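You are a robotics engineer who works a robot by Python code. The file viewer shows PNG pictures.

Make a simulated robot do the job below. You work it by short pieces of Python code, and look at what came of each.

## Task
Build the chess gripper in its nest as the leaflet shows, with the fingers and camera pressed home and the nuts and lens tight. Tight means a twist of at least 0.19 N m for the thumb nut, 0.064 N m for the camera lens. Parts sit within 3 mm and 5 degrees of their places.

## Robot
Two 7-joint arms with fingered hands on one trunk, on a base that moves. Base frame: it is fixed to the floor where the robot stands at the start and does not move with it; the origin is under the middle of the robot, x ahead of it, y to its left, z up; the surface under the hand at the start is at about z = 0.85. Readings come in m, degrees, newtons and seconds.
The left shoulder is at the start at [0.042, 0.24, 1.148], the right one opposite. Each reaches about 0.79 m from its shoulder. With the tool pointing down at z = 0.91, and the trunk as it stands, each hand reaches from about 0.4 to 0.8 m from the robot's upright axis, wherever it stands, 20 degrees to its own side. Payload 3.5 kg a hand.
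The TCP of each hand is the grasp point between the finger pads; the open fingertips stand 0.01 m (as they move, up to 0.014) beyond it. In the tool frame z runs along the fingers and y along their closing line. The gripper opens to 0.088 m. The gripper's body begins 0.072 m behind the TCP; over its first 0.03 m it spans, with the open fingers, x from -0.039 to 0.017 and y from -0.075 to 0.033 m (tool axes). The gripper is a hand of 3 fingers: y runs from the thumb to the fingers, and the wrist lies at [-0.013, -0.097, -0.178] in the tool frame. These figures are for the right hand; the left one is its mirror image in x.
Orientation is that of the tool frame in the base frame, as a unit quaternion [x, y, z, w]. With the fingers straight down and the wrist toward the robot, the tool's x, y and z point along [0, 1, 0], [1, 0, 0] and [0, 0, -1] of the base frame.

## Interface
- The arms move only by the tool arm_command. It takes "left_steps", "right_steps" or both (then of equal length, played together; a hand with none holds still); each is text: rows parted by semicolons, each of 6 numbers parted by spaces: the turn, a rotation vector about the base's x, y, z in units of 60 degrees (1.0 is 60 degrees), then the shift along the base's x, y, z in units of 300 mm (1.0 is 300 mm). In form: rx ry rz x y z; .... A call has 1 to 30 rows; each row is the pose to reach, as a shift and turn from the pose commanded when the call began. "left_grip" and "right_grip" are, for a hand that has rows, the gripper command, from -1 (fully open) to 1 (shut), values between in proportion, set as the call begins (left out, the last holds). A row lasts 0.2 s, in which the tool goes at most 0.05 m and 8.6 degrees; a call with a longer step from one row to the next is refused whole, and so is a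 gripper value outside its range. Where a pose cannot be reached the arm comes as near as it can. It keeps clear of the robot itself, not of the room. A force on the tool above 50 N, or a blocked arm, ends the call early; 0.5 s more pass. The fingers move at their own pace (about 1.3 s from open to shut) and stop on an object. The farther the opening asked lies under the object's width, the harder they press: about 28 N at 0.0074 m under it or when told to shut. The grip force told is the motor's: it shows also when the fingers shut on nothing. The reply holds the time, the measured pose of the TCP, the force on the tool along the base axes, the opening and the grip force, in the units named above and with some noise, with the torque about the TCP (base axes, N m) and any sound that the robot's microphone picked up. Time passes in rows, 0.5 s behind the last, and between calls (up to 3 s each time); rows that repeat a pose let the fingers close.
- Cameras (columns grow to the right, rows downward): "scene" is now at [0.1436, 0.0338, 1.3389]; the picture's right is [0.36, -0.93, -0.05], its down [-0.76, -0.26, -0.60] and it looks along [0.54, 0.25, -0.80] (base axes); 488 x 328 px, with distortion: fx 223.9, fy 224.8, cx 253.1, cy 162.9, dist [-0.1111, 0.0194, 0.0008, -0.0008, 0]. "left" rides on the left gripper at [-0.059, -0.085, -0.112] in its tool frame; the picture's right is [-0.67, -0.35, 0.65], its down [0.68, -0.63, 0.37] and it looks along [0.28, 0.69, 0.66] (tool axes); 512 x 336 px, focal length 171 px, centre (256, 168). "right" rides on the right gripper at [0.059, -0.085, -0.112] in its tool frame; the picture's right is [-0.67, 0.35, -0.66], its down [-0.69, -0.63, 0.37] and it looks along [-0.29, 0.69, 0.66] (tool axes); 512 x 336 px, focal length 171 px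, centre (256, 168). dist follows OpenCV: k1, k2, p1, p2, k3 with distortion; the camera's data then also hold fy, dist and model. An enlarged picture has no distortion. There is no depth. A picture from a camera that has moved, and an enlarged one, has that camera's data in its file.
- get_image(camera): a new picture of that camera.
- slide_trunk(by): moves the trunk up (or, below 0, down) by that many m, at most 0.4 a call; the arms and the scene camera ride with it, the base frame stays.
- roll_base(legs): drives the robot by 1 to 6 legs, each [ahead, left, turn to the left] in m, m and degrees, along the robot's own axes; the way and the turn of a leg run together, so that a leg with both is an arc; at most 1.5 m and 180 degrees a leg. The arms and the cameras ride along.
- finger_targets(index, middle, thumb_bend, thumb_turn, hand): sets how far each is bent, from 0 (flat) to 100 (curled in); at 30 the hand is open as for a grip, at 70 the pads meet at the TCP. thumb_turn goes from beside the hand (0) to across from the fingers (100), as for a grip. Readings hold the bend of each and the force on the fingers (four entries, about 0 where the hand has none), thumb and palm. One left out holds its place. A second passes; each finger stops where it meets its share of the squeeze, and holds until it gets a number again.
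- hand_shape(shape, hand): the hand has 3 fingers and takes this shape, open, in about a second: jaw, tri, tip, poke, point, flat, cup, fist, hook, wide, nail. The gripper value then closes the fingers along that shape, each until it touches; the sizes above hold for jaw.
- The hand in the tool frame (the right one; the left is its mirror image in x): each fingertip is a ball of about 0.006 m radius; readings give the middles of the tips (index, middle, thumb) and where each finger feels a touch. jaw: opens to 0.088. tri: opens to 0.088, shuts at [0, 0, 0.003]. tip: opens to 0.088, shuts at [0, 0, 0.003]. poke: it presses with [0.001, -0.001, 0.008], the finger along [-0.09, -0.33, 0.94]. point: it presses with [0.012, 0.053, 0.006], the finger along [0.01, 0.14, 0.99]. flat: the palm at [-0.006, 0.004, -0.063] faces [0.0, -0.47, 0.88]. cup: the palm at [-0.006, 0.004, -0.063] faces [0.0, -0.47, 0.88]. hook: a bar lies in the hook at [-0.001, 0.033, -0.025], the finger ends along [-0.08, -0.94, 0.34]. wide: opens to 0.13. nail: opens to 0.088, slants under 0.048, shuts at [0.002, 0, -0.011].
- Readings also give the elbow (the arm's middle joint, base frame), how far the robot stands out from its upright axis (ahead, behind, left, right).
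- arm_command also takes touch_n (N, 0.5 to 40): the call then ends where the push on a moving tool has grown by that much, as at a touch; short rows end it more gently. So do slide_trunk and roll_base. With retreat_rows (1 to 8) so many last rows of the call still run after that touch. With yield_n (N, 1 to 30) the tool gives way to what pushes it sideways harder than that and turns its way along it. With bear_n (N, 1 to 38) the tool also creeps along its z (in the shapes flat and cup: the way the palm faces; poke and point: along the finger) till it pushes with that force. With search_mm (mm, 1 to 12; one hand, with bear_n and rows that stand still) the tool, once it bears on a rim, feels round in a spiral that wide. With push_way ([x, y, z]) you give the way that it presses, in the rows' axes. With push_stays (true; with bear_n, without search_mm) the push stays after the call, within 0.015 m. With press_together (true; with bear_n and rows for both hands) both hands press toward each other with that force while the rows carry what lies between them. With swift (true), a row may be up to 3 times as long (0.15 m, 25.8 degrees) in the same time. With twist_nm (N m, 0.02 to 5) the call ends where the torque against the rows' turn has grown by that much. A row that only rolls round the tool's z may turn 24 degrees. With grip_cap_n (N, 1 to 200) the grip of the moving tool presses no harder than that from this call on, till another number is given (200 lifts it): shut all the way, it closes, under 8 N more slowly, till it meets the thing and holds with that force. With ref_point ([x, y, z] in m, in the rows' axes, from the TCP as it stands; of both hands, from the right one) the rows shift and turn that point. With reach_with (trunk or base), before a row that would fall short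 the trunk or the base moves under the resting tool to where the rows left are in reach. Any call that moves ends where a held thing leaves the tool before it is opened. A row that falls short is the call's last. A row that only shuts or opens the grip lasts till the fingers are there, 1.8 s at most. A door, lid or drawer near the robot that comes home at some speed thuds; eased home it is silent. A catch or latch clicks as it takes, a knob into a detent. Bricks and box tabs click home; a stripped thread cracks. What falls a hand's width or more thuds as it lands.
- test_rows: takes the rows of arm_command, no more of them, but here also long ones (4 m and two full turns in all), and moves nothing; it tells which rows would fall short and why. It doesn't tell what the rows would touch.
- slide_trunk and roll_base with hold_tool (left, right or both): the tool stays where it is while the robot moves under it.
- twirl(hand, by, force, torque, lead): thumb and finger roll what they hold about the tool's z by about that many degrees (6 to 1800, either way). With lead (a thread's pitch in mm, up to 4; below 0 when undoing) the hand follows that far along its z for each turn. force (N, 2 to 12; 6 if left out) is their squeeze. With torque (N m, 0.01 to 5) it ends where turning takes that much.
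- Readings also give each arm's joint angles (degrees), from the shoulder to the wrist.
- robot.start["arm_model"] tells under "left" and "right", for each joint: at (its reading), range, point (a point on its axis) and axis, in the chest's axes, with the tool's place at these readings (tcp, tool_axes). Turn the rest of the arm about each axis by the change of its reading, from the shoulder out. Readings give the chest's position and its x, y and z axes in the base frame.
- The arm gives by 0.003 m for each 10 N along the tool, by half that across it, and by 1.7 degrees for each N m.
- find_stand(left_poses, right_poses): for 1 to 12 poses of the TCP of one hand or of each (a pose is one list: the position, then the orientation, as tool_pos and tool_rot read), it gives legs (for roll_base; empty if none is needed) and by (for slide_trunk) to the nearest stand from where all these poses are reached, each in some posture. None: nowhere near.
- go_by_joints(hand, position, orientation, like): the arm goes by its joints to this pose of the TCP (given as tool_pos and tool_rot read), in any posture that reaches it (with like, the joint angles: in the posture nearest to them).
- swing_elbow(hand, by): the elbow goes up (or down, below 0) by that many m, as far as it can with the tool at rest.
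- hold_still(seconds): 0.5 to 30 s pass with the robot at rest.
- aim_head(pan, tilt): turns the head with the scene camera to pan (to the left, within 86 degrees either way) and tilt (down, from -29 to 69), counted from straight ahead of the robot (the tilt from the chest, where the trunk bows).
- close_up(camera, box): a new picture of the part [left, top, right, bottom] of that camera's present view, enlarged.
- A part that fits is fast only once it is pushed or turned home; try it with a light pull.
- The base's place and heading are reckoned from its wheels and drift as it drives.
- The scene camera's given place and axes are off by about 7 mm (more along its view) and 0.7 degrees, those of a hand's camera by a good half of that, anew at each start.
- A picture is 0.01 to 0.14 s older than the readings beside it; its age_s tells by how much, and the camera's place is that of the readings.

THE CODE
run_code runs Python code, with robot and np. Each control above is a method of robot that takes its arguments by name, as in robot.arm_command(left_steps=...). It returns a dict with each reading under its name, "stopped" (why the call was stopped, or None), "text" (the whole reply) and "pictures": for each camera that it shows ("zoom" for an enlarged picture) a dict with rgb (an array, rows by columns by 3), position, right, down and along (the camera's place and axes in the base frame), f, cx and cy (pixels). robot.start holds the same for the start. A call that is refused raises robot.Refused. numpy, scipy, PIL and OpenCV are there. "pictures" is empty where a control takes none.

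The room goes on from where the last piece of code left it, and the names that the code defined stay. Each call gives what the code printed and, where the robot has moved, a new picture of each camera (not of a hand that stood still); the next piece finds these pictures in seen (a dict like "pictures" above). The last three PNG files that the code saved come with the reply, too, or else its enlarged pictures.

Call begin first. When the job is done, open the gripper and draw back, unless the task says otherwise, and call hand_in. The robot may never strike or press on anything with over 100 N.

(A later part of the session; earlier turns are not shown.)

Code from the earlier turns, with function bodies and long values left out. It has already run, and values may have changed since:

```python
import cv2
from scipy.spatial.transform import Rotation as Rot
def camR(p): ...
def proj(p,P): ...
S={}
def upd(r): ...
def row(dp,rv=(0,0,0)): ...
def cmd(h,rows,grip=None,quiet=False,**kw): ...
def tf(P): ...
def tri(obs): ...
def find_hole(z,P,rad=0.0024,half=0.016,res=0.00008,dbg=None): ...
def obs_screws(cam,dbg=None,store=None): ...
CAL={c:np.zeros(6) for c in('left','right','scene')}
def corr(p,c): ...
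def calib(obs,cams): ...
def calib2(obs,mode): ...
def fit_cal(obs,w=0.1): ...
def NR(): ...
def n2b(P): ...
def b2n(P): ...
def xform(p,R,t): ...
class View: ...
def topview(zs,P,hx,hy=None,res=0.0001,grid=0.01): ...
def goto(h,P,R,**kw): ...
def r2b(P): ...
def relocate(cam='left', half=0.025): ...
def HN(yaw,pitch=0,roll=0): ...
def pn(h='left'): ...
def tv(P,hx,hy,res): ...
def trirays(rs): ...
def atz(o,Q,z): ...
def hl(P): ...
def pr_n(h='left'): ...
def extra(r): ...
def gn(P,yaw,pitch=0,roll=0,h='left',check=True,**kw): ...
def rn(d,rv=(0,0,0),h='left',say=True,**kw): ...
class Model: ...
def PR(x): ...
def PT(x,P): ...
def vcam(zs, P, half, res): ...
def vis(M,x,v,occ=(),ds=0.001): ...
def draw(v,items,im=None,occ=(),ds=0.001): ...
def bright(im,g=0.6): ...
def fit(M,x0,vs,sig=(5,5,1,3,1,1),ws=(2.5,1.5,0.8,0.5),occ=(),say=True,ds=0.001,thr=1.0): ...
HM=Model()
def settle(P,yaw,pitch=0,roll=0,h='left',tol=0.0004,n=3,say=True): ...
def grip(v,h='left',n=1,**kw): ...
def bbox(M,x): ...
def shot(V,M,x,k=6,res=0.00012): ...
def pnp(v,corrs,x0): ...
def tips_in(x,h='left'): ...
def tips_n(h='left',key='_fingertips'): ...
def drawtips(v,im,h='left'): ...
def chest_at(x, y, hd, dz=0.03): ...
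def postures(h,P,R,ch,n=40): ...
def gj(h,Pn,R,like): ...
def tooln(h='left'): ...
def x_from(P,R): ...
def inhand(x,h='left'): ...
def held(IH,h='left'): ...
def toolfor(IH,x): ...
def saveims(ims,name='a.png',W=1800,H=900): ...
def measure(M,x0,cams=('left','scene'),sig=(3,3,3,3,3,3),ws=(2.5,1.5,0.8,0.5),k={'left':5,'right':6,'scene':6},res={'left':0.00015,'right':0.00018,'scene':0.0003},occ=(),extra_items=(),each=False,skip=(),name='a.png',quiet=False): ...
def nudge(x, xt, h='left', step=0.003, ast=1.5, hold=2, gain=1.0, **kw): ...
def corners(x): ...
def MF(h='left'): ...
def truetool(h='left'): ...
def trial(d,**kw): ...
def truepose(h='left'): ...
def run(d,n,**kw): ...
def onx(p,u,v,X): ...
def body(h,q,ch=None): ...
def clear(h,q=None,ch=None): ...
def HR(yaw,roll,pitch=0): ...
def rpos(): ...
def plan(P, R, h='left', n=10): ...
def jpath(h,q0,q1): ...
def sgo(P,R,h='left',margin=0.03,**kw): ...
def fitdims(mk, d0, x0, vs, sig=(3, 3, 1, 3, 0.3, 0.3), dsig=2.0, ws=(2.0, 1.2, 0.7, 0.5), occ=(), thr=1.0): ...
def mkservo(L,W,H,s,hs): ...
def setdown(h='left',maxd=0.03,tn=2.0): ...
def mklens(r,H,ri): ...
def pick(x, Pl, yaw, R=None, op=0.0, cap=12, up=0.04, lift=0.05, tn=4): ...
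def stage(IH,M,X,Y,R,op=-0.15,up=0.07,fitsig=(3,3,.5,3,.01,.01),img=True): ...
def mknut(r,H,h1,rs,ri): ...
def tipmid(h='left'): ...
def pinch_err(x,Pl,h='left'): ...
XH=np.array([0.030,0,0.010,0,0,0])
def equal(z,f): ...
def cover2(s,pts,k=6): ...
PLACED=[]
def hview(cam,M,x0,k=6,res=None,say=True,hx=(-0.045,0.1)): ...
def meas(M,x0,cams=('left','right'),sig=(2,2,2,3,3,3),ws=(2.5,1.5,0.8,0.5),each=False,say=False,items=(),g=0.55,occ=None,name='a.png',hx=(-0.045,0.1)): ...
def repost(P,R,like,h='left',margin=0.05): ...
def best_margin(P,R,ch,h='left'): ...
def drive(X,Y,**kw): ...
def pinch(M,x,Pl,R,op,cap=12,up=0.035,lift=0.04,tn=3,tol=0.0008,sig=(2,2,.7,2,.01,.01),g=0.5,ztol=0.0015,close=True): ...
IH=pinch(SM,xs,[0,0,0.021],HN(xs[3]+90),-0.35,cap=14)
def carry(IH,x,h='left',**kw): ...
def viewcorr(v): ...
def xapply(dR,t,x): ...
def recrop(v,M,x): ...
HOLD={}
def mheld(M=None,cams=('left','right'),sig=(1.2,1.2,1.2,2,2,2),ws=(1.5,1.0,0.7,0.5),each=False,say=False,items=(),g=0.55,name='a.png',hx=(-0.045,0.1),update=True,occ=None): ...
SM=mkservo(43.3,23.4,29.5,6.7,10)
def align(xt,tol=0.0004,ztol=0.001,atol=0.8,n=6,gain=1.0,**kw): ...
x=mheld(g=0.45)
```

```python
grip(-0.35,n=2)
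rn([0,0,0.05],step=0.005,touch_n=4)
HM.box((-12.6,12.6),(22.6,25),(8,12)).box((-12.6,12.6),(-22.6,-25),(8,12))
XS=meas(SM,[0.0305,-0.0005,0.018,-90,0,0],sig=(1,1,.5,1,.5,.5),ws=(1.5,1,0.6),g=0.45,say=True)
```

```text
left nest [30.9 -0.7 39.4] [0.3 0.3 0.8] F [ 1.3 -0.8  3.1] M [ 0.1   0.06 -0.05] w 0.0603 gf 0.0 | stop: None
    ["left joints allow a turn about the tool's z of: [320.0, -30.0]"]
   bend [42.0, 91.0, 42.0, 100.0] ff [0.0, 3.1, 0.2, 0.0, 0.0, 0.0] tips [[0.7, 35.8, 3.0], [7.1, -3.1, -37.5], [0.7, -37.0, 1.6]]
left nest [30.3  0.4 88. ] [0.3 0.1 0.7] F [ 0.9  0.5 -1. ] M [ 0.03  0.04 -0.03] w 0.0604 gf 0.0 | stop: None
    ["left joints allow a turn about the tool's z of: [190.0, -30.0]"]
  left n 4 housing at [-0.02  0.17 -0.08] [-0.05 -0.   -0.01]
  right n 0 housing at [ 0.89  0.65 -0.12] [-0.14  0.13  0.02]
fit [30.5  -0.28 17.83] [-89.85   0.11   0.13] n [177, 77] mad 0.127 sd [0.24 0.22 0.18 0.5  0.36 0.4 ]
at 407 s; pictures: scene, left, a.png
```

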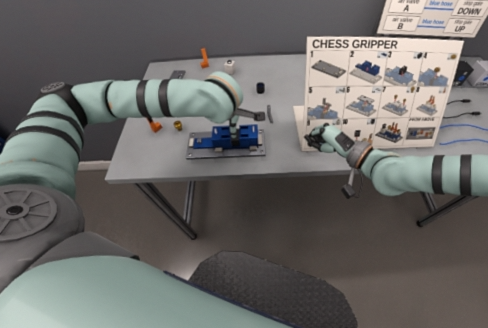

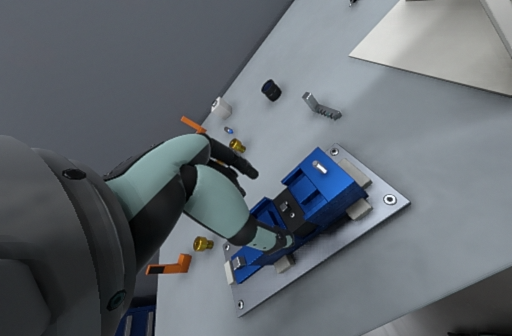

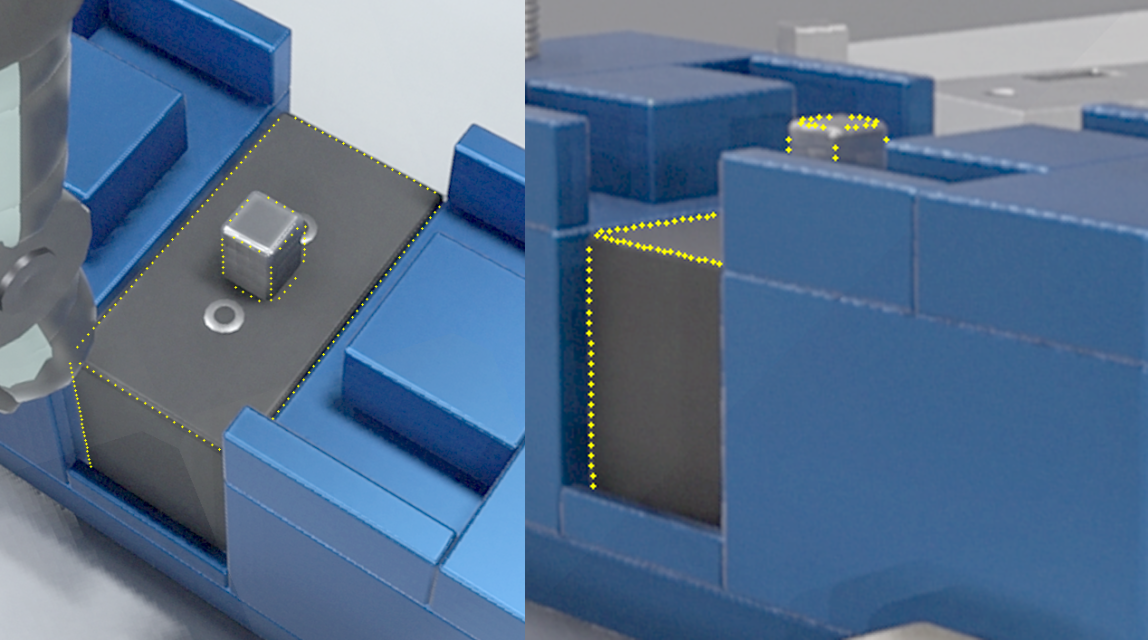

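```python
XS=np.array([0.0305,-0.0003,0.018,-90,0,0]); PLACED=[(SM,XS)]
sgo([0.0,0.05,0.13],HN(-15))
sgo([-0.09,0.22,0.10],HN(-50),hold=2)
V1=View('left'); Zp1=V1.cover([[-0.078+x,0.228+y,z] for x in(-.02,.02) for y in(-.02,.02) for z in(0,.012)]); Zr1=V1.cover([[x,y,z] for x in(-.235,-.16) for y in(.16,.21) for z in(0,.04)])
sgo([-0.10,0.20,0.07],HN(-5),hold=2)
V2=View('left'); Zp2=V2.cover([[-0.078+x,0.228+y,z] for x in(-.02,.02) for y in(-.02,.02) for z in(0,.012)])
print(V1.full['position'],V2.full['position'])
saveims([bright(topview(Z,[-0.078,0.228,0.009],0.024,0.024,0.00006,0.005),0.6) for Z in(Zp1,Zp2)])
```

```text
left nest [ -1.   49.  129.9] [-15.   -0.3  -0.2] F [-0.3 -0.1 -0.1] M [-0.01  0.03  0.02] w 0.0604 gf 0.0 | stop: None
   q [56.9, 72.7, -52.2, 117.4, 75.2, -86.9, 92.9] {'upper': 0.259, 'fore': 0.247, 'wrist': 0.202, 'hand': 0.162, 'cam': 0.21}
left nest [-88.2 221.6 100.6] [-49.9   0.5  -0.1] F [ 0.6 -0.4  0.5] M [ 0.01 -0.03  0.02] w 0.0604 gf 0.0 | stop: None
   q [59.0, 59.6, -41.7, 53.3, 111.2, -67.5, -14.1] {'upper': 0.228, 'fore': 0.222, 'wrist': 0.173, 'hand': 0.133, 'cam': 0.198}
left NO SCREWS
left nest [-101.4  199.4   70.2] [-5.  -0.1  0.2] F [ 0.1 -0.1  0.4] M [-0.04 -0.01  0.  ] w 0.0604 gf 0.2 | stop: None
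   q [55.3, 66.8, -53.3, 78.2, 71.8, -64.5, 65.3] {'upper': 0.234, 'fore': 0.192, 'wrist': 0.142, 'hand': 0.102, 'cam': 0.168}
left NO SCREWS
[-0.11632619  0.1204143   0.21530861] [-0.04910025  0.1071366   0.18382506]
at 413 s; pictures: scene, left, a.png
```

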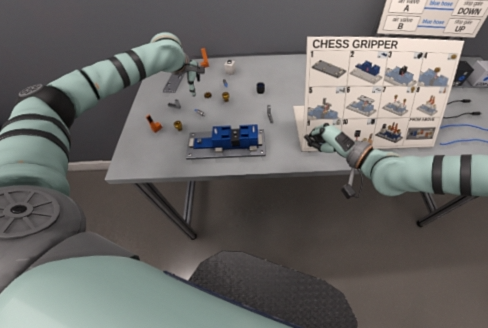

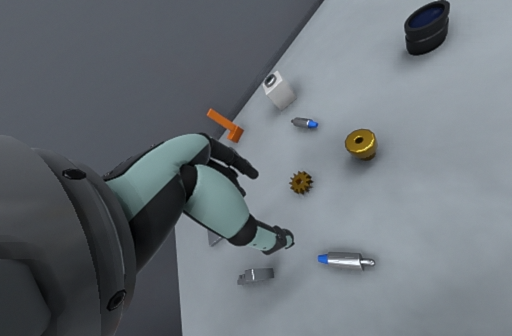

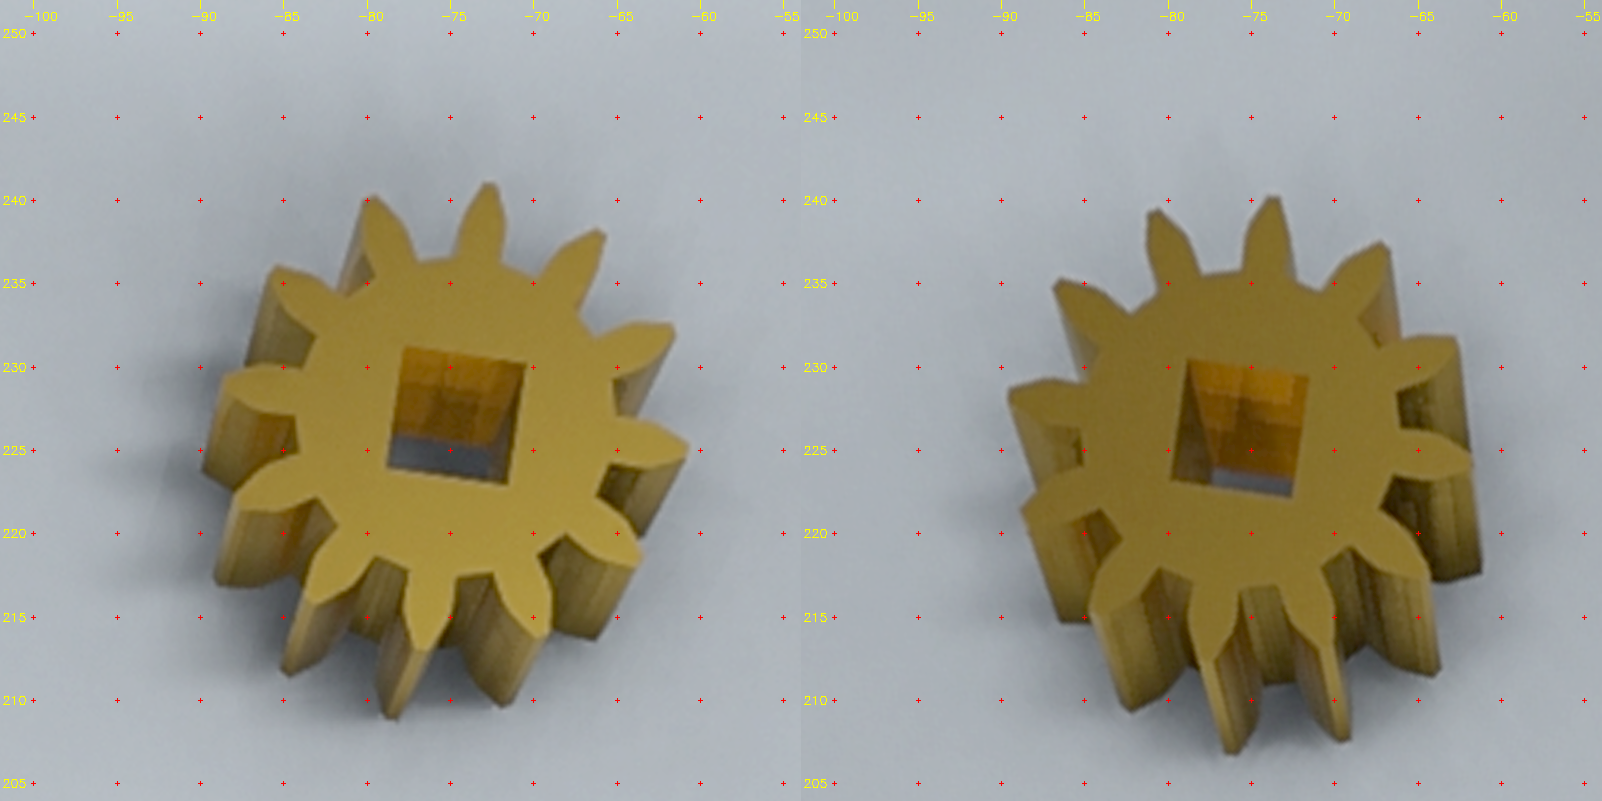

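```python
class PModel(Model):
    # hides behind an extruded outline
    def __init__(s): super().__init__(); s.prisms=[]
    def hidden(s,P,o):
        hid=Model.hidden(s,P,o); d=o-P; d/=np.linalg.norm(d,axis=1)[:,None]
        for mask,x0,y0,rs,z0,z1 in s.prisms:
            t=np.arange(0.0003,0.06,0.0003); Q=P[:,None]+d[:,None]*t[None,:,None]
            i=((Q[...,0]-x0)/rs).astype(int); j=((Q[...,1]-y0)/rs).astype(int)
            ok=(i>=0)&(i<mask.shape[1])&(j>=0)&(j<mask.shape[0])&(Q[...,2]>z0+5e-5)&(Q[...,2]<z1-5e-5)
            hid|=(ok&mask[np.clip(j,0,mask.shape[0]-1),np.clip(i,0,mask.shape[1]-1)]).any(1)
        return hid
    def prism(s,pts,z0,z1,holes=(),verts=(),bottom=True):
        pts=np.array(pts,float); lo=pts.min(0)-1; rs=0.1; n=((pts.max(0)+1-lo)/rs).astype(int)
        m=np.zeros((n[1],n[0]),np.uint8); cv2.fillPoly(m,[((pts-lo)/rs).astype(np.int32)],1)
        for h_ in holes: cv2.fillPoly(m,[((np.array(h_)-lo)/rs).astype(np.int32)],0); s.poly([[*p,z1] for p in h_],True)
        m=cv2.erode(m,np.ones((3,3),np.uint8)); s.prisms.append((m>0,lo[0]*1e-3,lo[1]*1e-3,rs*1e-3,z0*1e-3,z1*1e-3))
        s.poly([[*p,z1] for p in pts],True)
        if bottom: s.poly([[*p,z0] for p in pts],True)
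        for p in verts: s.poly([[*p,z0],[*p,z1]])
        return s
def bbox(M,x):
    A_=np.array([p for sg in M.segs for p in sg]+[[c_[0]+a*c_[4],c_[1]+a*c_[4],c_[2+b]] for c_ in M.cyl for a in(-1,1) for b in(0,1)]); lo=A_.min(0)-0.004; hi=A_.max(0)+0.004
    return PT(np.asarray(x,float),np.array([[a,b,c_] for a in(lo[0],hi[0]) for b in(lo[1],hi[1]) for c_ in(lo[2],hi[2])]))
def mkpin(T,ro=14.0,rr=9.5,hs=3.7):
    pts=[];tips=[]
    for k in range(12):
        a=np.radians(30*k); R2=np.array([[np.cos(a),-np.sin(a)],[np.sin(a),np.cos(a)]])
        for p in [(rr*0.992,-1.25),(11.5,-1.45),(ro,-0.4),(ro,0.4),(11.5,1.45),(rr*0.992,1.25)]: pts.append(R2@p)
        tips.append(R2@[ro,0])
    return PModel().prism(pts,0,T,holes=[[(hs,hs),(-hs,hs),(-hs,-hs),(hs,-hs)]],verts=tips)
xp=np.array([-0.0752,0.2268,0,-8,0,0]); PM=mkpin(9.5)
v1=vcam(Zp1,np.array([-0.075,0.227,0.005]),0.021,0.00008); v2=vcam(Zp2,np.array([-0.075,0.227,0.005]),0.021,0.00008)
for v in(v1,v2): fitdims(mkpin,[9.5,14,9.5,3.7],xp,[v],sig=(2,2,1,3,.01,.01),dsig=[1,.3,.3,.3],ws=(1.0,0.7,0.4))
xa,dp_=fitdims(mkpin,[9.5,14,9.5,3.7],xp,[v2],sig=(2,2,1,3,.01,.01),dsig=[1,.3,.3,.3],ws=(1.0,0.7,0.4)); PM=mkpin(*dp_)
saveims([draw(v2,[(PM,xa,(255,0,0))],bright(v2['rgb'],0.6),ds=0.0006)]); xp=xa
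```

```text
fitdims [-74.89 226.54   0.1 ] [-8.45  0.    0.  ] dims [ 9.84 14.05  9.54  3.69] sd [0.44 0.15 0.16 0.16] mad 0.043
fitdims [-75.57 225.76  -0.07] [-8.29 -0.    0.  ] dims [ 9.83 14.02  9.53  3.69] sd [0.37 0.14 0.17 0.17] mad 0.036
fitdims [-75.57 225.76  -0.07] [-8.29 -0.    0.  ] dims [ 9.83 14.02  9.53  3.69] sd [0.37 0.14 0.17 0.17] mad 0.036
at 413 s; pictures: a.png
```

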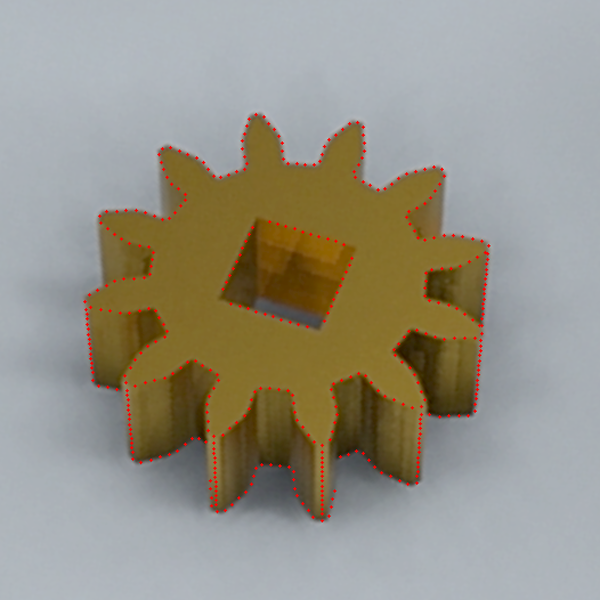

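```python
PM=mkpin(9.9); Rp=HN(xp[3]-15)
xp=pinch(PM,xp,[0,0,0.012],Rp,0.1,close=False,g=0.6,tol=0.0012,ztol=0.002)
r=rn([0,0,-0.009],step=0.001,touch_n=1.5); print(S['left_finger forces'],S.get('left_touch'))
V=View('left',fix=False); v=shot(V,PM,xp,6,0.0001); xp=fit(PM,xp,[v],sig=(2,2,1.5,2,.01,.01)); print((tooln()[1].inv().apply(xp[:3]-tooln()[0])*1e3).round(1))
saveims([drawtips(v,draw(v,[(PM,xp,(255,0,0))],bright(v['rgb'],0.6)))],H=600)
```

```text
left nest [-74.8 226.7  48.5] [-23.4  -0.1   0.2] F [ 0.  -0.4  0. ] M [-0.01  0.01  0.03] w 0.0388 gf 0.0 | stop: None
   q [57.3, 58.5, -51.5, 61.6, 83.2, -53.9, 28.1] {'upper': 0.215, 'fore': 0.172, 'wrist': 0.122, 'hand': 0.082, 'cam': 0.148}
fit [-75.75 225.33   0.05] [-8.33  0.    0.  ] n [204] mad 0.04 sd [0.13 0.52 0.78 0.46 0.01 0.01]
err tool [ 0.4 -0.4 -0.1]
left nest [-75.2 227.5  10.1] [-23.4  -0.    0.2] F [-0.2  0.5  1.2] M [ 0.04 -0.05  0.01] w 0.0391 gf 0.1 | stop: stopped in row 8 (left hand): the force on the tool changed by as much as was asked; the commanded pose now lies on the row's line, as far along as the tool got
    ["left joints allow a turn about the tool's z of: [30.0, -80.0]", "stopped in row 8 (left hand): the force on the tool changed by as much as was asked; the commanded pose now lies on the row's line, as far along as the tool got"]
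[0.5, 0.1, 0.1, 0.0, 0.1, 0.0] [[-0.0031, 0.0276, 0.0092], None, None]
fit [-75.83 224.95  -0.34] [-8.41 -0.    0.  ] n [223] mad 0.049 sd [0.15 0.66 0.76 0.45 0.01 0.01]
[-0.5 -2.6 10.4]
at 418 s; pictures: scene, left, a.png
```

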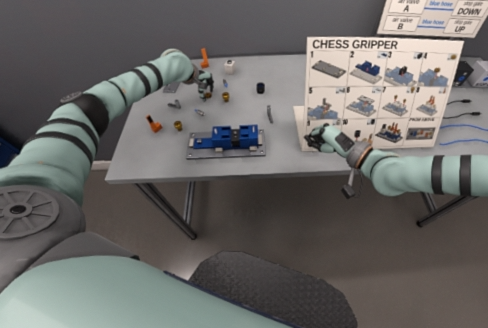

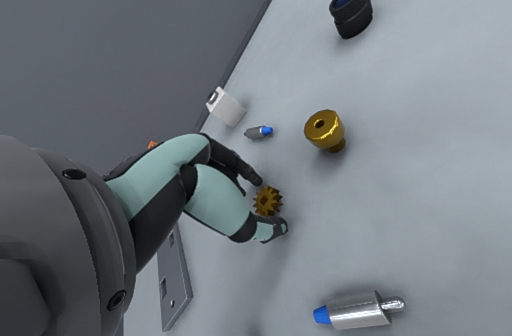

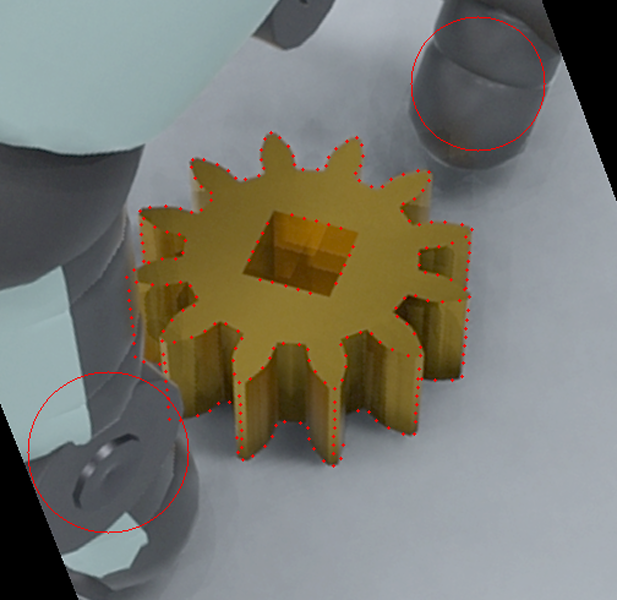

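```python
grip(1,n=4,grip_cap_n=12); print(S.get('left_touch'))
V=View('left',fix=False); v=shot(V,PM,xp,6,0.0001); x=fit(PM,xp,[v],sig=(2,2,.5,5,2,2),ws=(2.5,1.5,0.8,0.5)); IH=inhand(x); print((IH[0]*1e3).round(1))
rn([0,0,0.02],step=0.004,hold=3); print(S.get('left_touch'),S['left_finger forces'])
x0=held(IH); V=View('left',fix=False); v2=shot(V,PM,x0,6,0.0001); x2=fit(PM,x0,[v2],sig=(1.5,1.5,1,3,4,4)); IH=inhand(x2); print((IH[0]*1e3).round(1))
saveims([draw(v,[(PM,x,(255,0,0))],bright(v['rgb'],0.6)),draw(v2,[(PM,x2,(255,0,0))],bright(v2['rgb'],0.6))],H=600)
```

```text
left nest [-74.8 226.3   9.7] [-23.4  -0.    0.2] F [-0.8  0.2 -0.5] M [0. 0. 0.] w 0.0221 gf 5.2 | stop: None
    ["left joints allow a turn about the tool's z of: [30.0, -80.0]"]
   bend [61.0, 96.0, 60.0, 100.0] ff [12.5, 0.0, 0.0, 0.0, 11.4, 0.0] tips [[0.3, 16.0, 3.0], [6.7, -3.0, -43.4], [0.2, -16.2, 1.9]]
[[0.0004, 0.0143, 0.0035], None, [-0.0005, -0.0134, 0.0025]]
fit [-74.43 224.19  -0.41] [-7.84 -0.56 -0.11] n [173] mad 0.047 sd [0.2  0.46 0.45 0.68 1.13 1.06]
[-1.2 -1.8 10.1]
left nest [-74.4 225.1  30. ] [-23.2  -0.    0.2] F [-0.5 -0.5 -0.3] M [ 0.04 -0.01 -0.03] w 0.0205 gf 5.5 | stop: None
    ["left joints allow a turn about the tool's z of: [30.0, -80.0]"]
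[[-0.0003, 0.0141, 0.0034], None, [0.0002, -0.0138, 0.002]] [6.2, 0.0, 0.0, 0.0, 5.5, 0.1]
fit [-73.97 223.82  20.38] [-8.67 -0.71  0.13] n [178] mad 0.043 sd [0.22 0.66 0.69 0.73 1.22 1.23]
[-1.  -1.   9.6]
at 421 s; pictures: scene, left, a.png
```

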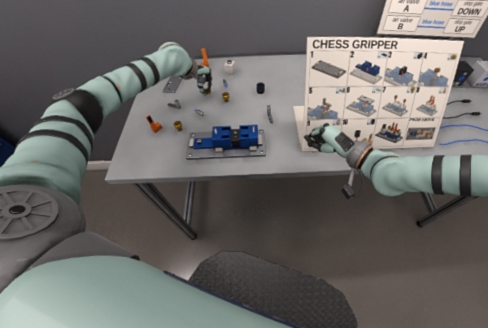

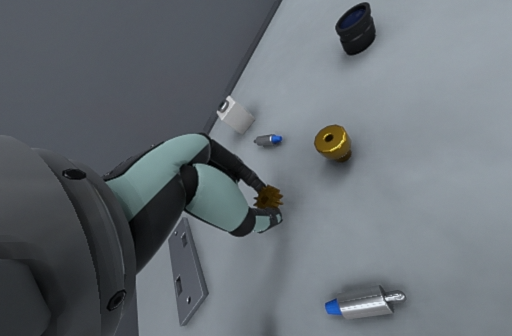

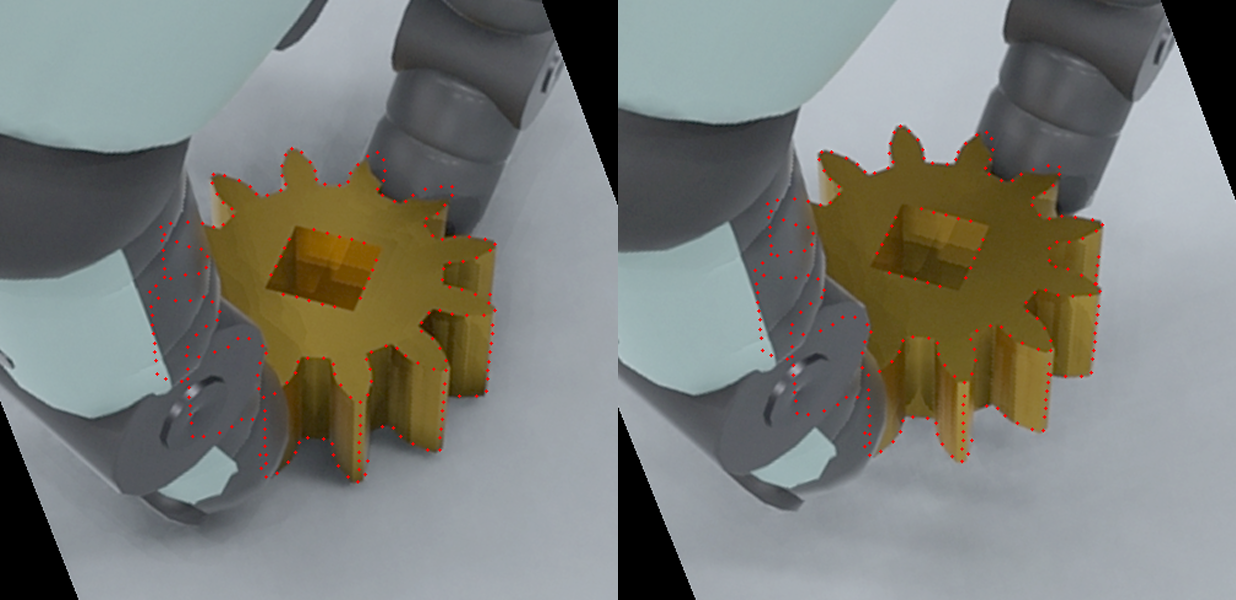

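```python
HOLD.update(M=PM,IH=IH)
carry(IH,[-0.05,0.17,0.075,-5,0,0],step=0.015)
carry(IH,[0.025,0.05,0.08,0,0,0],step=0.015)
carry(IH,[0.0305,0.0,0.066,0,0,0],step=0.008,hold=2)
x=mheld(each=True,say=True,g=0.6,sig=(1.2,1.2,1.2,2,3,3),ws=(2,1.2,0.7,0.4),items=[(SM,XS)]); print(S['left_finger forces'])
```

```text
left nest [-52.1 170.4  85. ] [-19.7   0.5  -0. ] F [ 0.5 -0.2  0. ] M [ 0.04  0.03 -0.03] w 0.0229 gf 5.6 | stop: None
   q [56.1, 67.8, -53.6, 85.5, 75.5, -61.4, 54.9] {'upper': 0.24, 'fore': 0.206, 'wrist': 0.157, 'hand': 0.117, 'cam': 0.182}
left nest [26.7 51.5 88.8] [-14.8   0.6   0.4] F [-0.6 -0.5 -0.7] M [0.   0.   0.01] w 0.0228 gf 5.4 | stop: None
   q [55.8, 65.7, -56.3, 113.7, 66.7, -86.3, 96.0] {'upper': 0.23, 'fore': 0.209, 'wrist': 0.16, 'hand': 0.121, 'cam': 0.175}
left nest [28.3  2.3 76.1] [-14.4   1.    0.3] F [-0.5 -0.8 -0.2] M [-0.04 -0.03  0.03] w 0.0228 gf 5.5 | stop: None
   q [54.2, 66.3, -59.4, 123.8, 63.9, -92.8, 107.7] {'upper': 0.225, 'fore': 0.196, 'wrist': 0.147, 'hand': 0.109, 'cam': 0.172}
  left n 2 housing at [ 0.05  0.31 -0.16] [ 0.06 -0.03  0.03]
  right n 0 housing at [ 0.51  0.97 -0.18] [-0.09  0.13  0.05]
guess [27.61  1.87 67.22] [ 0.11  0.32 -0.12]
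fit [28.    1.33 66.77] [ 0.18  0.33 -0.02] n [175] mad 0.046 sd [0.29 0.67 0.72 0.72 1.22 1.15]
fit [27.84  1.99 66.38] [ 0.39 -0.3  -0.33] n [181] mad 0.091 sd [0.86 0.8  0.17 1.08 0.79 0.77]
fit [27.96  1.57 66.55] [0.33 0.43 0.03] n [175, 183] mad 0.073 sd [0.14 0.18 0.11 0.6  0.67 0.63]
[6.9, 0.0, 0.0, 0.0, 5.9, 0.0]
at 428 s; pictures: scene, left, a.png
```

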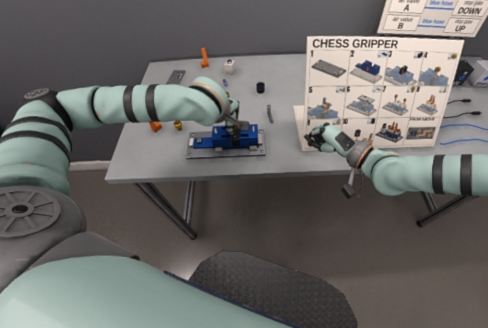

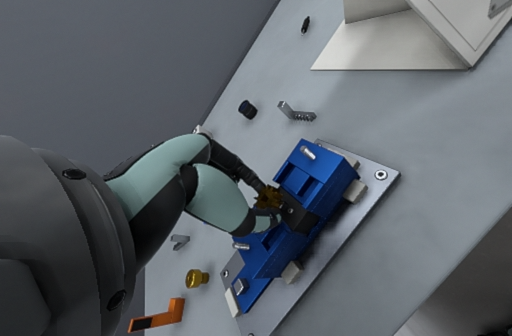

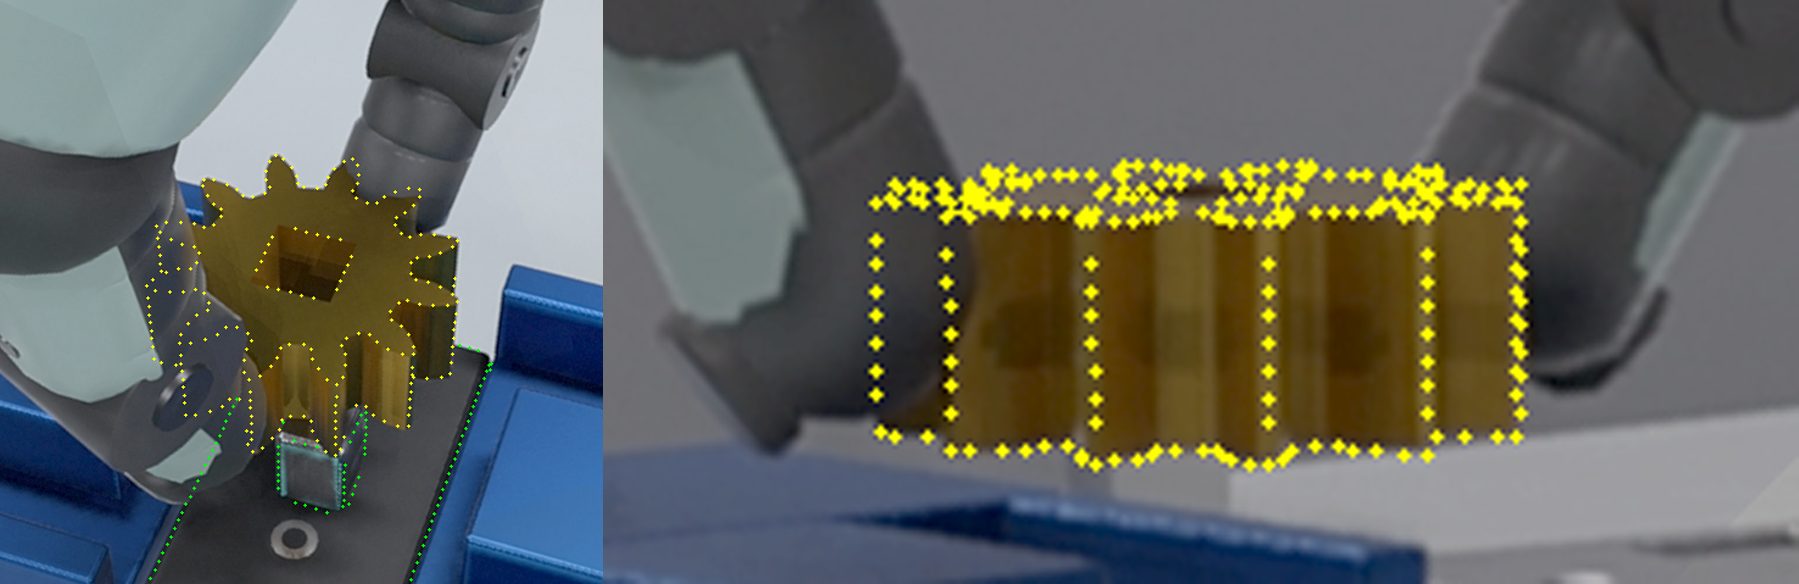

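```python
PK=dict(g=0.6,sig=(1.0,1.0,1.0,2,3,3),ws=(1.5,1.0,0.6,0.4))
TP_=np.array([0.0305,-0.0003,0.0605,0,0,0])
x=align(TP_,tol=0.0005,ztol=0.0012,atol=1.2,n=5,**PK)
def bear(n,d=(0,0,0),rows=4,h='left',**kw):
    d=NR().apply(np.asarray(d,float)); r=cmd(h,[row(d*min(1,(i+1)/max(1,rows//2))) for i in range(rows)],quiet=True,bear_n=n,**kw); return r
r=bear(1.5,[TP_[0]-x[0],TP_[1]-x[1],0],rows=5); pr_n(); extra(r); x=mheld(**PK)
```

```text
fit [30.65  0.4  60.32] [ 0.04  0.86 -0.14] n [178, 174] mad 0.075 sd [0.15 0.19 0.1  0.6  0.66 0.63]
fit [30.56 -0.36 60.29] [-0.26 -0.24 -0.52] n [173, 172] mad 0.107 sd [0.16 0.2  0.14 0.64 0.77 0.79]
F [ 0.   0.1 -0.2]
left nest [30.3  0.5 67.7] [-14.3   0.5   0.3] F [ 1.1  0.2 -0.1] M [-0.01  0.01  0.  ] w 0.0228 gf 5.5 | stop: None
    ["left joints allow a turn about the tool's z of: [310.0, -40.0]"]
fit [31.63 -0.8  57.61] [-0.98 -0.16 -0.35] n [81, 157] mad 0.125 sd [0.26 0.3  0.14 1.06 0.86 0.78]
at 431 s; pictures: scene, left, a.png
```

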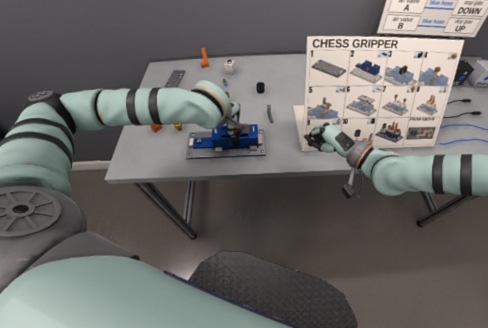

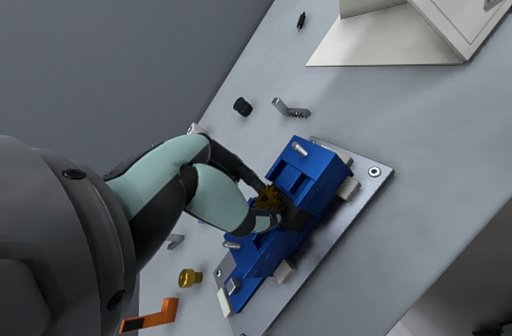

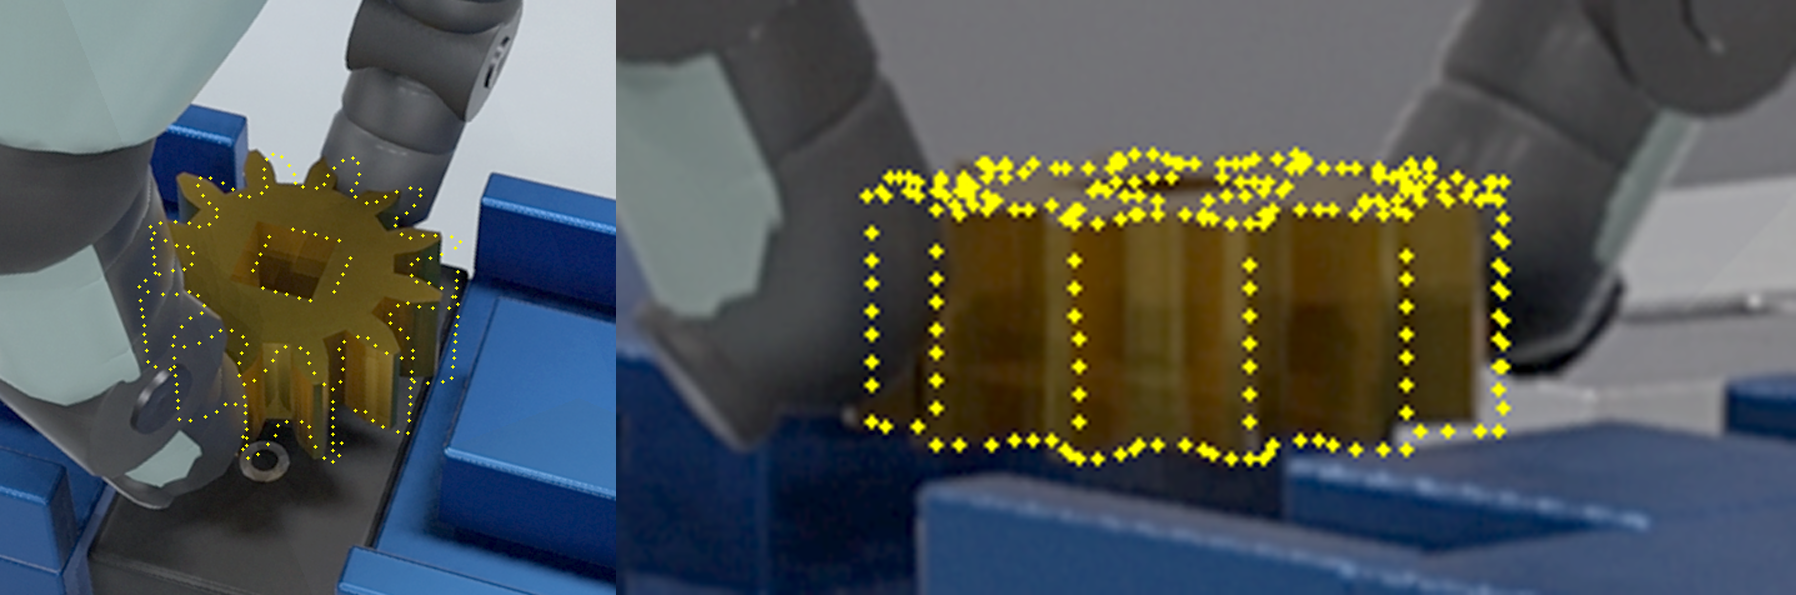

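```python
def coarse(M,x0,vs,occ=(),rad=(2.4,2.4,1.6),st=0.4,sig=1.6):
    x0=np.asarray(x0,float); g=[np.arange(-r_,r_+1e-6,st) for r_ in rad]; D_=np.array(np.meshgrid(*g,indexing='ij')).reshape(3,-1).T*1e-3; tot=np.zeros(len(D_))
    for v in vs:
        if 'g' not in v: fit(M,x0,[v],ws=(1,),say=False)
        P,T=vis(M,x0,v,occ,0.0012); Pw=PT(x0,P); u=proj(v,Pw); t=proj(v,PT(x0,P+T*1e-4))-u; t/=np.linalg.norm(t,axis=1)[:,None]+1e-12; n=np.c_[-t[:,1],t[:,0]]
        U=proj(v,Pw[None]+D_[:,None]).astype(np.float32)
        gx=cv2.remap(v['g'][0],U[...,0],U[...,1],cv2.INTER_LINEAR); gy=cv2.remap(v['g'][1],U[...,0],U[...,1],cv2.INTER_LINEAR)
        a=np.linalg.norm(gx*n[None,:,0,None]+gy*n[None,:,1,None],axis=2); b=np.linalg.norm(gx*t[None,:,0,None]+gy*t[None,:,1,None],axis=2)
        tot+=np.tanh(np.maximum(a-1.5*b,0)/4).mean(1)
    tot-=0.012*len(vs)*((D_*1e3/sig)**2).sum(1)
    x=x0.copy(); x[:3]+=D_[tot.argmax()]; return x
def mheld(M=None,cams=('left','right'),sig=(1.2,1.2,1.2,2,2,2),ws=(1.0,0.7,0.5),each=False,say=False,items=(),g=0.55,name='a.png',hx=(-0.045,0.1),update=True,occ=None,rad=(2.4,2.4,1.6)):
    M=M or HOLD['M']; xr=held(HOLD['IH']); occ=[(HM,XH)]+PLACED if occ is None else occ
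    vl=hview('left',M,xr,say=say,hx=hx); dR,t=viewcorr(vl); x0=xapply(dR,t,xr)
    vs=[recrop(vl,M,x0)]+[hview(c_,M,x0,say=say,hx=hx) for c_ in cams if c_!='left']
    x1=coarse(M,x0,vs,occ,rad)
    if each:
        print('guess',(x0[:3]*1e3).round(2),x0[3:].round(2),'coarse',((x1-x0)[:3]*1e3).round(1))
        for v in vs: fit(M,x1,[v],sig,ws,occ)
    x=fit(M,x1,vs,sig,ws,occ); ims=[]
    if update: HOLD['IH']=inhand(xapply(dR.inv(),-dR.inv().apply(t),x))
    for v in vs:
        im=draw(v,[(M,x,(255,255,0))],bright(v['rgb'],g),occ=occ)
        for M2,x2_ in items: im=draw(v,[(M2,x2_,(0,255,0))],im,occ=[(M,x)]+[o for o in occ if o[0] is not M2])
        ims.append(im)
    saveims(ims,name,H=640); globals()['LASTV']=vs; HOLD['x']=x; return x
upd(robot.hold_still(seconds=0.5)); pr_n(); print(MF())
PK=dict(g=0.6,sig=(1.0,1.0,1.0,2,3,3),ws=(1.0,0.6,0.4))
x=mheld(each=True,**PK); print((HOLD['IH'][0]*1e3).round(1),S.get('left_touch'),S['left_fingertips'])
```

```text
left nest [30.5  0.6 67.7] [-14.3   0.5   0.3] F [1.2 0.3 0. ] M [ 0.03 -0.   -0.01] w 0.0219 gf 5.1 | stop: None
[ 0.3 -0.2 -0.5]
guess [31.8  -0.72 57.55] [-0.98 -0.16 -0.35] coarse [-1.2  0.4 -0.4]
fit [30.53 -0.51 57.15] [ 0.75  0.81 -1.35] n [175] mad 0.085 sd [0.29 0.61 0.66 0.86 1.44 1.36]
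fit [30.54 -0.38 57.4 ] [-0.73  1.2  -0.66] n [162] mad 0.086 sd [0.74 0.68 0.16 1.18 0.84 0.73]
fit [30.5 -0.6 57.4] [ 0.91  1.18 -0.68] n [173, 161] mad 0.086 sd [0.16 0.21 0.11 0.7  0.69 0.66]
[-1.1 -2.1 11.1] [[0.0001, 0.0127, 0.0031], None, [-0.001, -0.0141, 0.002]] [[0.0003, 0.016, 0.003], [0.0069, -0.0016, -0.0483], [-0.0014, -0.017, 0.0021]]
at 431 s; pictures: scene, a.png
```

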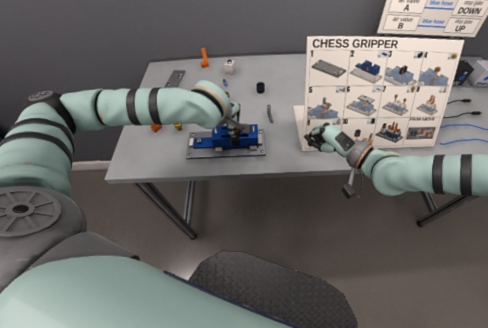

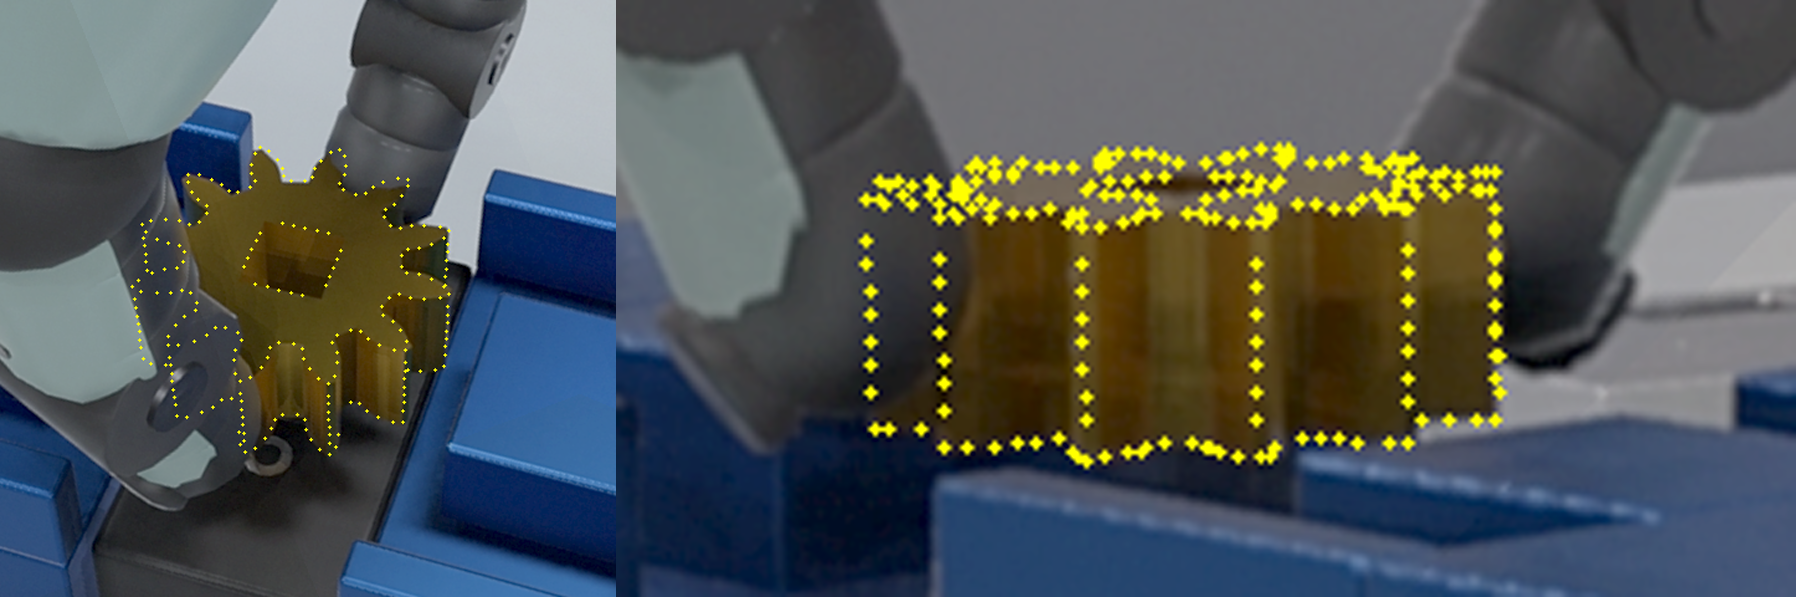

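```python
r=bear(1.5,rows=6); pr_n(); extra(r); print(MF()); x=mheld(**PK); print((HOLD['IH'][0]*1e3).round(1))
```

```text
left nest [30.   0.7 64.1] [-14.3   0.4   0.2] F [-0.4 -0.  -0.8] M [-0.01 -0.03  0.03] w 0.0223 gf 5.3 | stop: None
    ["left joints allow a turn about the tool's z of: [310.0, -40.0]"]
[ 0.1 -0.1 -0.2]
fit [30.22  0.07 54.8 ] [ 0.25  0.61 -0.25] n [176, 147] mad 0.076 sd [0.16 0.2  0.11 0.61 0.74 0.69]
[-1.6 -0.9  9.8]
at 433 s; pictures: scene, a.png
```

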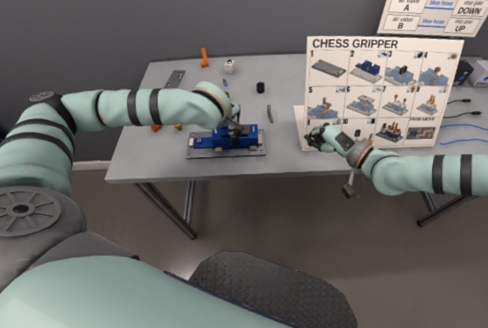

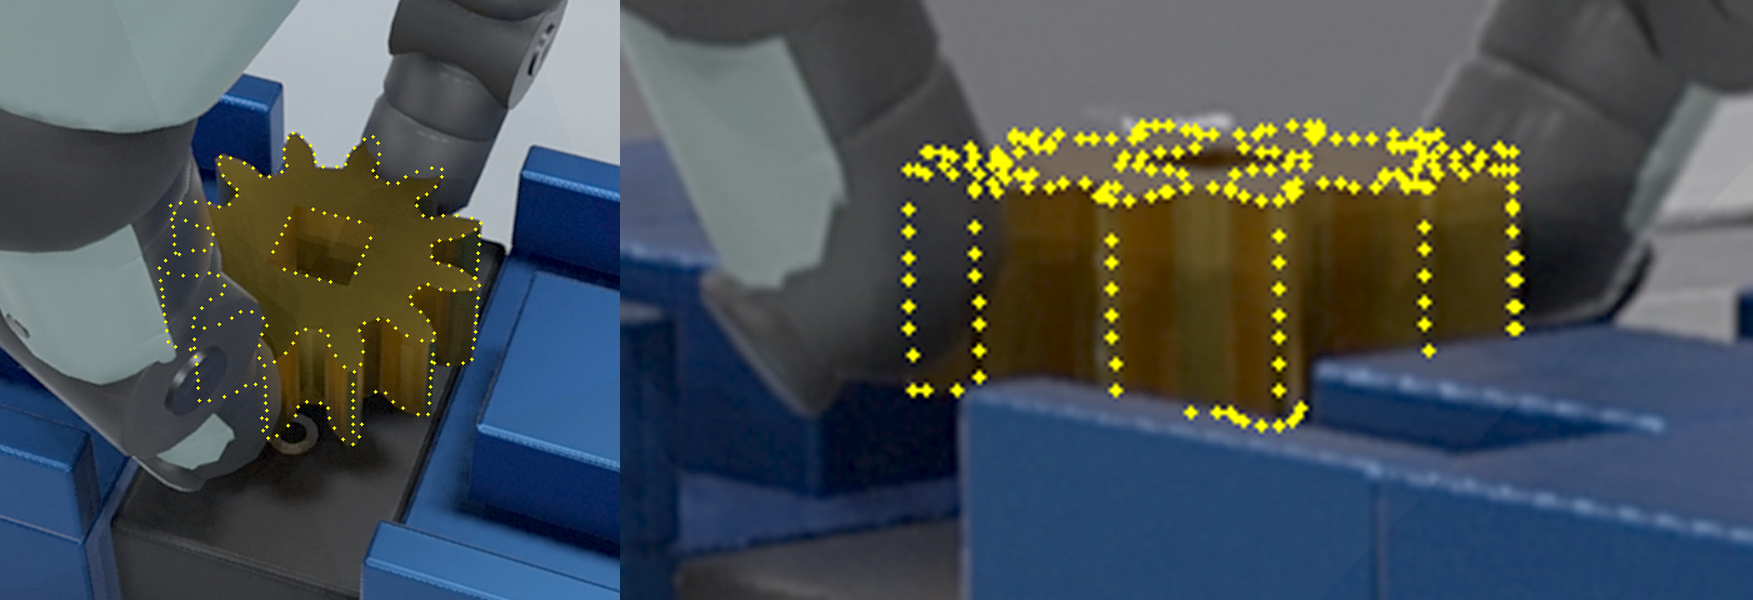

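```python
r=bear(2,rows=12); pr_n(); extra(r); print(MF(),S['left_finger forces']); x=mheld(**PK); print((HOLD['IH'][0]*1e3).round(1))
```

```text
left nest [29.8  0.6 57.9] [-14.3   0.5   0.3] F [-0.4 -0.7  3.7] M [-0.06  0.02  0.  ] w 0.021 gf 9.4 | stop: None
    ["left joints allow a turn about the tool's z of: [300.0, -40.0]"]
[-0.1 -0.1  0.4] [8.4, 0.0, 0.0, 0.0, 9.4, 0.0]
fit [30.4  -0.03 47.84] [1.05 0.76 0.36] n [161, 112] mad 0.065 sd [0.17 0.22 0.12 0.66 0.76 0.72]
[-1.7 -0.5 10.1]
at 436 s; pictures: scene, left, a.png
```

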